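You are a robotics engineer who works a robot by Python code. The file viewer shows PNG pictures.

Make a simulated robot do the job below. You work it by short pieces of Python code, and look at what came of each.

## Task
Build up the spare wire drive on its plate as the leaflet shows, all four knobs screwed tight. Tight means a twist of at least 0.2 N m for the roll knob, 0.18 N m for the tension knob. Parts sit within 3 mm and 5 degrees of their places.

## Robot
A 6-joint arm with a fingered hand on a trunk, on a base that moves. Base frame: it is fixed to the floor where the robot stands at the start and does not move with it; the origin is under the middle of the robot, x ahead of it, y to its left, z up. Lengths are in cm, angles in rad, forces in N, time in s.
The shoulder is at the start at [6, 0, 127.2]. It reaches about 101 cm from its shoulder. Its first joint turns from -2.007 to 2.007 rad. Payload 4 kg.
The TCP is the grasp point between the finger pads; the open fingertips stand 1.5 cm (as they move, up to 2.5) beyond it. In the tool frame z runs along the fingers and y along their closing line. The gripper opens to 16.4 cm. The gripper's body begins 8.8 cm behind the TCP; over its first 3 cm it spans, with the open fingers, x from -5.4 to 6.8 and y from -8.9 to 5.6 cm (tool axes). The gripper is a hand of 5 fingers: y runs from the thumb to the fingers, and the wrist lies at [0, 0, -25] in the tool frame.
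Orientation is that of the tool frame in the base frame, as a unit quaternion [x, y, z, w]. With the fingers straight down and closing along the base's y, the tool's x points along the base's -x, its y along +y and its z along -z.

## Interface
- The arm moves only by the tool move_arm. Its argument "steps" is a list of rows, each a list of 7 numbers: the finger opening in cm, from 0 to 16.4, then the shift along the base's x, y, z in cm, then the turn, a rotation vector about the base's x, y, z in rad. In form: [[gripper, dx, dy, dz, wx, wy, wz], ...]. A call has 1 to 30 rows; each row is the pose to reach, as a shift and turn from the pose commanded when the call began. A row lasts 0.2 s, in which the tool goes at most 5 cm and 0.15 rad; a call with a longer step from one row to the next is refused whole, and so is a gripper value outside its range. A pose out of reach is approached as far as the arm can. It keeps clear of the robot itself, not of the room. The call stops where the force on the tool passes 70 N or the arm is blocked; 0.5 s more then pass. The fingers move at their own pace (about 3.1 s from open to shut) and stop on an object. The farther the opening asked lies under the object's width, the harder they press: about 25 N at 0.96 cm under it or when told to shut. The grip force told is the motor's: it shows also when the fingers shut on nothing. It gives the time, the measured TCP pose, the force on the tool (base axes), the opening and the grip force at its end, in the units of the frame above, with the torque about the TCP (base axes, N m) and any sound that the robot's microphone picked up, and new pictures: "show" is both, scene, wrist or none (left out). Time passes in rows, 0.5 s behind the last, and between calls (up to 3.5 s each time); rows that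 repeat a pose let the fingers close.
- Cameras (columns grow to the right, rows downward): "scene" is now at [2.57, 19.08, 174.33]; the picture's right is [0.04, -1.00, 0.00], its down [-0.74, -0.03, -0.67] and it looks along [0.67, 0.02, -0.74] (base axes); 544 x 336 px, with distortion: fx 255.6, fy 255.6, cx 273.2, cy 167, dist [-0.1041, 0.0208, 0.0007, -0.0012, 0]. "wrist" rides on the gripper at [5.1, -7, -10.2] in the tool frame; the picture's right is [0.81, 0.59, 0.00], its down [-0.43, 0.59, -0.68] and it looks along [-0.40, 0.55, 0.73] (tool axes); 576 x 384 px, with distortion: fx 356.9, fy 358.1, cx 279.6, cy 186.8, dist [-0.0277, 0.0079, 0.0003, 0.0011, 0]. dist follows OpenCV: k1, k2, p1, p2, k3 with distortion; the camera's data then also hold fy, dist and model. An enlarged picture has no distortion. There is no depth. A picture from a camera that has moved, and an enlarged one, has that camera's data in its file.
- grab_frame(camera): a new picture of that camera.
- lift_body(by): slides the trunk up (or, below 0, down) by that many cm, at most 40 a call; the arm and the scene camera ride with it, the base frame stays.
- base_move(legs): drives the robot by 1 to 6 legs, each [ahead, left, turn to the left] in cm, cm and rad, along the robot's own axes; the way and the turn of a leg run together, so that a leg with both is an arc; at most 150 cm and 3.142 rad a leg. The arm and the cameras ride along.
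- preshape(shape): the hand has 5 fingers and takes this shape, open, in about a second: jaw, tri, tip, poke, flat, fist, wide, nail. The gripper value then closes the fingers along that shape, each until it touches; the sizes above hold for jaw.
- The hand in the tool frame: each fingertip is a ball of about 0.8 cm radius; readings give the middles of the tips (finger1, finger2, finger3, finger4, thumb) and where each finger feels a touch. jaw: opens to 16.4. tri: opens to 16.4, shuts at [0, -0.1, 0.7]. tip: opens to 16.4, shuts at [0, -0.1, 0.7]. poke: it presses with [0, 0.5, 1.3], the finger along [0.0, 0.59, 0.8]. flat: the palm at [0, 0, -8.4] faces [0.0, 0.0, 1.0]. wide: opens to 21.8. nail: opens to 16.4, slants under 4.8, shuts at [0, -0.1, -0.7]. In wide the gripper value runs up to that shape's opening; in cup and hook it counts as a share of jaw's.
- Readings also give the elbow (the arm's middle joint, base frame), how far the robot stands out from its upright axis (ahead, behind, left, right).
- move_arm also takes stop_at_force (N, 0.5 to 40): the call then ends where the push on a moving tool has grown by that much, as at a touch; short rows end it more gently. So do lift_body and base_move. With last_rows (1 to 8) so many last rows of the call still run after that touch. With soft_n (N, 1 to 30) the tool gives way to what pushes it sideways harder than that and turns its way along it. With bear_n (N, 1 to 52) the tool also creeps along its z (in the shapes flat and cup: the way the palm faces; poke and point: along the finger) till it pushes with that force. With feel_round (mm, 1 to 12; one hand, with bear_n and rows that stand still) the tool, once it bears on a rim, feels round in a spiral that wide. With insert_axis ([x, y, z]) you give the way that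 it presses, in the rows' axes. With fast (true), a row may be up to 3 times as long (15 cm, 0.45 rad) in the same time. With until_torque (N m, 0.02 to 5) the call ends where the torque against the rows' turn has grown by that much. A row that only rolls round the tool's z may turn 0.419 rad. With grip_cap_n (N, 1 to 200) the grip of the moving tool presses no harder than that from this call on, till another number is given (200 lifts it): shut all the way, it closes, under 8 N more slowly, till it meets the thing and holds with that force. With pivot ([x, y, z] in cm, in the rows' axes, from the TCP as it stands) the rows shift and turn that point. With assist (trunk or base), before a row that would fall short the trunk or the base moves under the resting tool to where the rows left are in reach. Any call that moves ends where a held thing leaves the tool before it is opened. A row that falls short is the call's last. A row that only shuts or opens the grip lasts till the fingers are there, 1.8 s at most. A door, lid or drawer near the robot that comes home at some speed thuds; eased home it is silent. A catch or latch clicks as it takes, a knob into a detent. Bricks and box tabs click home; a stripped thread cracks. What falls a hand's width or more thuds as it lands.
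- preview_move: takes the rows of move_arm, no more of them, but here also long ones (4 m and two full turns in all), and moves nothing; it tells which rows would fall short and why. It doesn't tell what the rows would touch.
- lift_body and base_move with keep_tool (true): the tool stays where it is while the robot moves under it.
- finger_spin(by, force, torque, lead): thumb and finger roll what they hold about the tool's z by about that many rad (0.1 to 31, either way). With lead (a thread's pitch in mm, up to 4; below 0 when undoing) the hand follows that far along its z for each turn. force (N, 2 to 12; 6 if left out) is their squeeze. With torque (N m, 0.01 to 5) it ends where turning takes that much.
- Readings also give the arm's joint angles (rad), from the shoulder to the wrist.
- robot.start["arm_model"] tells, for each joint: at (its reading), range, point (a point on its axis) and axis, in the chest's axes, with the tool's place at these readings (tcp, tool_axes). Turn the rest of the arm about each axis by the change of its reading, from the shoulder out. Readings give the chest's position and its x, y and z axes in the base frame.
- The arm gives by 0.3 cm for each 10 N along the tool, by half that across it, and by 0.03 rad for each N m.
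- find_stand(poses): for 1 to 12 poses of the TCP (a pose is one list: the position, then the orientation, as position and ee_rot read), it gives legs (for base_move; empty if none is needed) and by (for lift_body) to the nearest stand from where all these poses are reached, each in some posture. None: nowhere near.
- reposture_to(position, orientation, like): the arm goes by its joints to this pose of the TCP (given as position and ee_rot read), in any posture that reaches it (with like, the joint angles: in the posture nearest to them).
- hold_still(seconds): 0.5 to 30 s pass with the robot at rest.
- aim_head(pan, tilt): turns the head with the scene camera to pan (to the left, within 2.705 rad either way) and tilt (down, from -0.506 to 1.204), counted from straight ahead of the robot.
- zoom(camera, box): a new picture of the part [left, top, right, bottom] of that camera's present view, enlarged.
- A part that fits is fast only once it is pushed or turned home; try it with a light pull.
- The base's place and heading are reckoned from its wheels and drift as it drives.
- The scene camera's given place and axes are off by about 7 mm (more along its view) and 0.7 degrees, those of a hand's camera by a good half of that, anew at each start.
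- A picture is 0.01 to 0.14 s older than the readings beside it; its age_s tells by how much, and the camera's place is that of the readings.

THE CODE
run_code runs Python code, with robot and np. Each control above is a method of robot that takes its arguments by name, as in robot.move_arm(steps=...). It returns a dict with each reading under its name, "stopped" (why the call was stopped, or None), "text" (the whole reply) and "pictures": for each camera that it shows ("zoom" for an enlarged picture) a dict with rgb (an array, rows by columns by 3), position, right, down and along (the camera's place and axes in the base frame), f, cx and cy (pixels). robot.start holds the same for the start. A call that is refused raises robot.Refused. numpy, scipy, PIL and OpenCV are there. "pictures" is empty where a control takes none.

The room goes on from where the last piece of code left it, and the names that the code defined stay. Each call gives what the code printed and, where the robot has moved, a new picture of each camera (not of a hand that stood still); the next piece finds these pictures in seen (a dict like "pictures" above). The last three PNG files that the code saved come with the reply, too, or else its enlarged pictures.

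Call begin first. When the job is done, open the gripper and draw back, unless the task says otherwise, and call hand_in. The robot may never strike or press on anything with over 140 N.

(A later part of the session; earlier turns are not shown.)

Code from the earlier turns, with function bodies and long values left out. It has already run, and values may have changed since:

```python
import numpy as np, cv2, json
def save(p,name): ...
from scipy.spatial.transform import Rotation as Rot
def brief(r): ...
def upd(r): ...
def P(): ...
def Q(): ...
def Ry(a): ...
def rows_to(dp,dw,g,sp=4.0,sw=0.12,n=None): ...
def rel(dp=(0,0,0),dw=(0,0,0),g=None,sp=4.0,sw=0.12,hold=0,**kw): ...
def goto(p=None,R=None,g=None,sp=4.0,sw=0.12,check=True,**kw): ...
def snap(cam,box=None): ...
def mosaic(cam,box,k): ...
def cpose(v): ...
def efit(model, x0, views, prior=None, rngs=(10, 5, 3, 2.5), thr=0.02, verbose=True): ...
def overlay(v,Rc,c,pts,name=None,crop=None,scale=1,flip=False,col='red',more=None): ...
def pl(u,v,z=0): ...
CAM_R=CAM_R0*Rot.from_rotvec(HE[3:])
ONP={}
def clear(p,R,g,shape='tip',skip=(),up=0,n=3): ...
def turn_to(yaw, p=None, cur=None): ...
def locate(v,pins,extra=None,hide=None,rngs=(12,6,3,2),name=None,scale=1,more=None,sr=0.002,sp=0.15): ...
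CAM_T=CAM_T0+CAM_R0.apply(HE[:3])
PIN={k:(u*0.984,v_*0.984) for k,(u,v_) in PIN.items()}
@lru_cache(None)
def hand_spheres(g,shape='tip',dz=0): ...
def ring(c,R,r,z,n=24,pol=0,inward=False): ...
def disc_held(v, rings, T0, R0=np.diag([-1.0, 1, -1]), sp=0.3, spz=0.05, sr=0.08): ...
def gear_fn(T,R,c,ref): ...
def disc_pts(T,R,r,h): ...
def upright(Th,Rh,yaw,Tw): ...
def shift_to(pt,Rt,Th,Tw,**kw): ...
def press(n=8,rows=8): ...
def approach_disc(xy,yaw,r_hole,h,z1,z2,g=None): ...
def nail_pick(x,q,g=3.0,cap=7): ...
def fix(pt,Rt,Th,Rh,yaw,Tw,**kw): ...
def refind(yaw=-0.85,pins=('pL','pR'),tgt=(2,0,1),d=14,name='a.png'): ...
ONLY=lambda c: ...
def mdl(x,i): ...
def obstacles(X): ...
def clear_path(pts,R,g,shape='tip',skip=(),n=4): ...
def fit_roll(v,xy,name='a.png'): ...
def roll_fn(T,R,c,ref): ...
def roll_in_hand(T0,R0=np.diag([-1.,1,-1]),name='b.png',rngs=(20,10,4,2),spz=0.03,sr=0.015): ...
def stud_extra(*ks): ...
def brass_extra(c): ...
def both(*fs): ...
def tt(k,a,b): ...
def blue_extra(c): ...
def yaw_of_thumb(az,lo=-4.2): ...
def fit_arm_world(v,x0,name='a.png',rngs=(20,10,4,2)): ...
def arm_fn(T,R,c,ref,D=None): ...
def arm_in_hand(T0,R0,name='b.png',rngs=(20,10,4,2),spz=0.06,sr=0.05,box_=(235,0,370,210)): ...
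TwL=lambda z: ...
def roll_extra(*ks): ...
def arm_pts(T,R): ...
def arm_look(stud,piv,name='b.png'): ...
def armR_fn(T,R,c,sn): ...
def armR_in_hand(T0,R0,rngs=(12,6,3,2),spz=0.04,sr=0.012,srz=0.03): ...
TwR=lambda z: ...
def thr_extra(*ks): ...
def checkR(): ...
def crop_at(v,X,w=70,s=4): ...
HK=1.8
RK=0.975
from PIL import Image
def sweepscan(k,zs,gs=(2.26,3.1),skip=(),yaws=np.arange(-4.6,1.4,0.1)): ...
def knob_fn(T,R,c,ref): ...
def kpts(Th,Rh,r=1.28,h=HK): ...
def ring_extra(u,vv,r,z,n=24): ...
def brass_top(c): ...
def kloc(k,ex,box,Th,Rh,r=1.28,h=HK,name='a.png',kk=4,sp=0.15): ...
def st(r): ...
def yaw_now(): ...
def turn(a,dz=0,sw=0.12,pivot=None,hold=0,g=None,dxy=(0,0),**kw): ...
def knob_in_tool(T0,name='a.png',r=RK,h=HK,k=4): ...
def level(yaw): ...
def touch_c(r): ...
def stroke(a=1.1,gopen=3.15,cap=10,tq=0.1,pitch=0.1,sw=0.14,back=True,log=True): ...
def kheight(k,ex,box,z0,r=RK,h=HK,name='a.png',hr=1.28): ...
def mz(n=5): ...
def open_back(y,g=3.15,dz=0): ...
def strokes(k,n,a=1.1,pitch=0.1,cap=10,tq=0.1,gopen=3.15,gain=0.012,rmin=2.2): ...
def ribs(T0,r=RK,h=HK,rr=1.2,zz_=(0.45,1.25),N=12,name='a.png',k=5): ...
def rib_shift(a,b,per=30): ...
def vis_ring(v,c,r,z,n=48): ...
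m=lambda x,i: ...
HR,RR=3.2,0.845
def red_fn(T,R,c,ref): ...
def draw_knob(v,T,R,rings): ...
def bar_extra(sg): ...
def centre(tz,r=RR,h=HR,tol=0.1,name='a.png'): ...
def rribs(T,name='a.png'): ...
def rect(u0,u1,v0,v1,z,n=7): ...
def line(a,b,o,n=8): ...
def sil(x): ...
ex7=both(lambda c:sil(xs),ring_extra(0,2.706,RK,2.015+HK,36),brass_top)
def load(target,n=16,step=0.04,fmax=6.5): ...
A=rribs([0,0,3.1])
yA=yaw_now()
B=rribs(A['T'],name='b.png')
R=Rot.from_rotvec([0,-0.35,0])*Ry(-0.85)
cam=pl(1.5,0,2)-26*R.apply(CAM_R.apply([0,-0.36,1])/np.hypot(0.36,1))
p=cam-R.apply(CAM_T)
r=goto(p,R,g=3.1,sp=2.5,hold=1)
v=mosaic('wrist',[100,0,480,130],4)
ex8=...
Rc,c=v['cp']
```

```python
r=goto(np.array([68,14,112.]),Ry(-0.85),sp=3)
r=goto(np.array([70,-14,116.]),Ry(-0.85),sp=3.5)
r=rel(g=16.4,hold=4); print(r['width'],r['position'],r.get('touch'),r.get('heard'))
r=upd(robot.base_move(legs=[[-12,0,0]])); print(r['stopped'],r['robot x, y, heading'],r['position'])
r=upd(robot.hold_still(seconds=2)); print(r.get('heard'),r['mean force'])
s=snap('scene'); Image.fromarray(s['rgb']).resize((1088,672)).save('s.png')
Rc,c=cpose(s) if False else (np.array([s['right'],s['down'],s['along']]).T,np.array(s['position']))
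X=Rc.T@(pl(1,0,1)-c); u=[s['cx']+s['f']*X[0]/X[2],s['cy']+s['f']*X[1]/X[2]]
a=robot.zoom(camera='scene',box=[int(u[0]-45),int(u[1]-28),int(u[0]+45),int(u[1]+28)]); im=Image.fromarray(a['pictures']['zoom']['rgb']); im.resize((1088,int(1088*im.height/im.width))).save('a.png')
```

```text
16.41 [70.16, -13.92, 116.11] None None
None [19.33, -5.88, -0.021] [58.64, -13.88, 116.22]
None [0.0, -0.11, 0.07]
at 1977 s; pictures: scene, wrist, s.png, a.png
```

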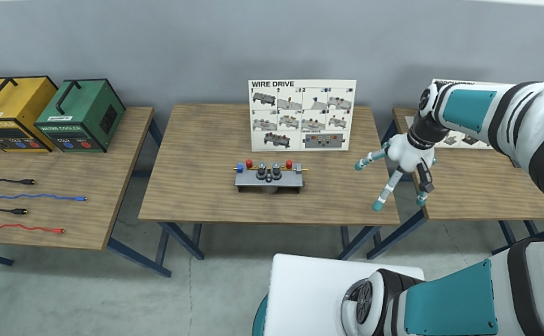

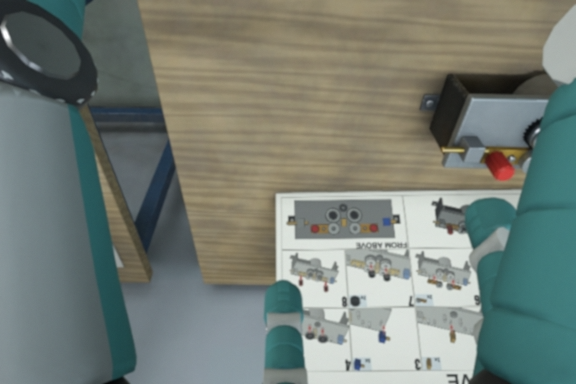

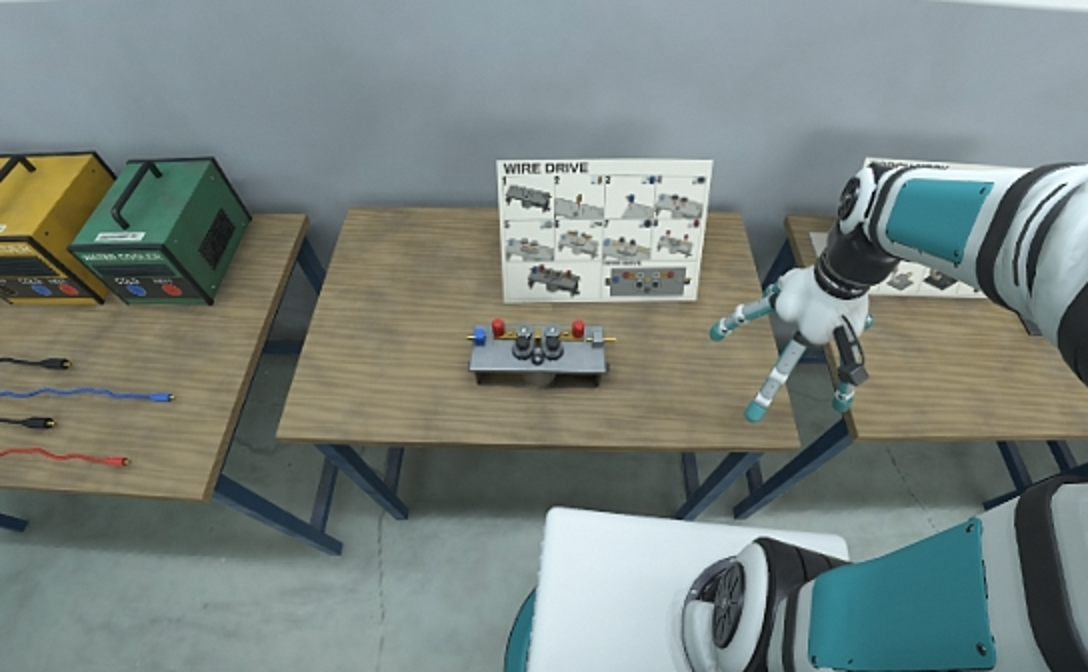

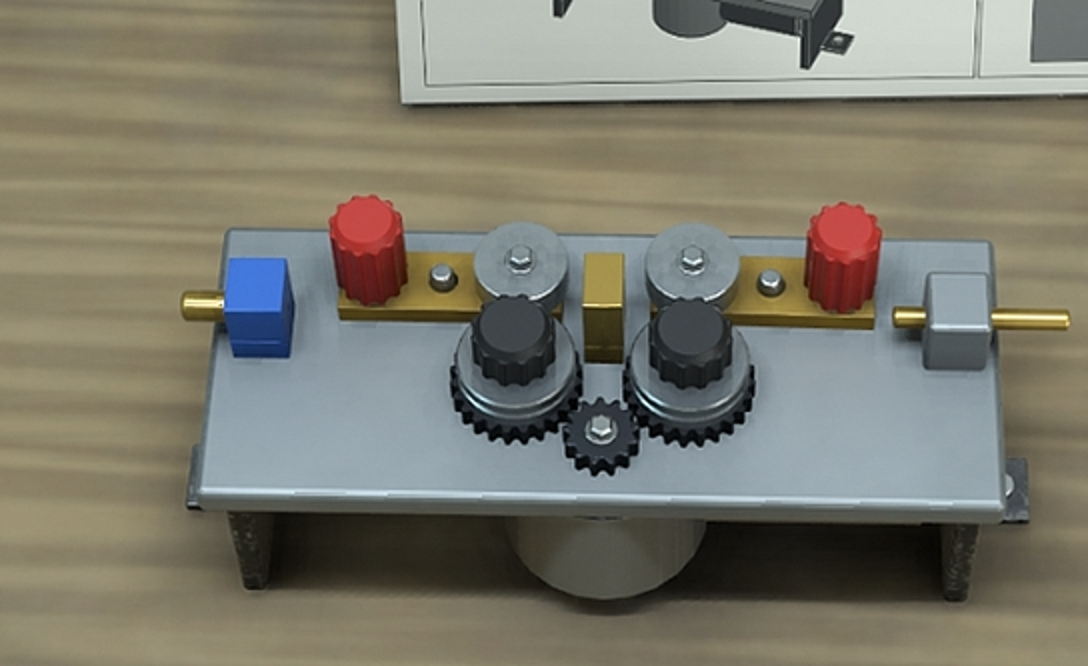

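Request:
hand_in()

```text
Handed in.
```

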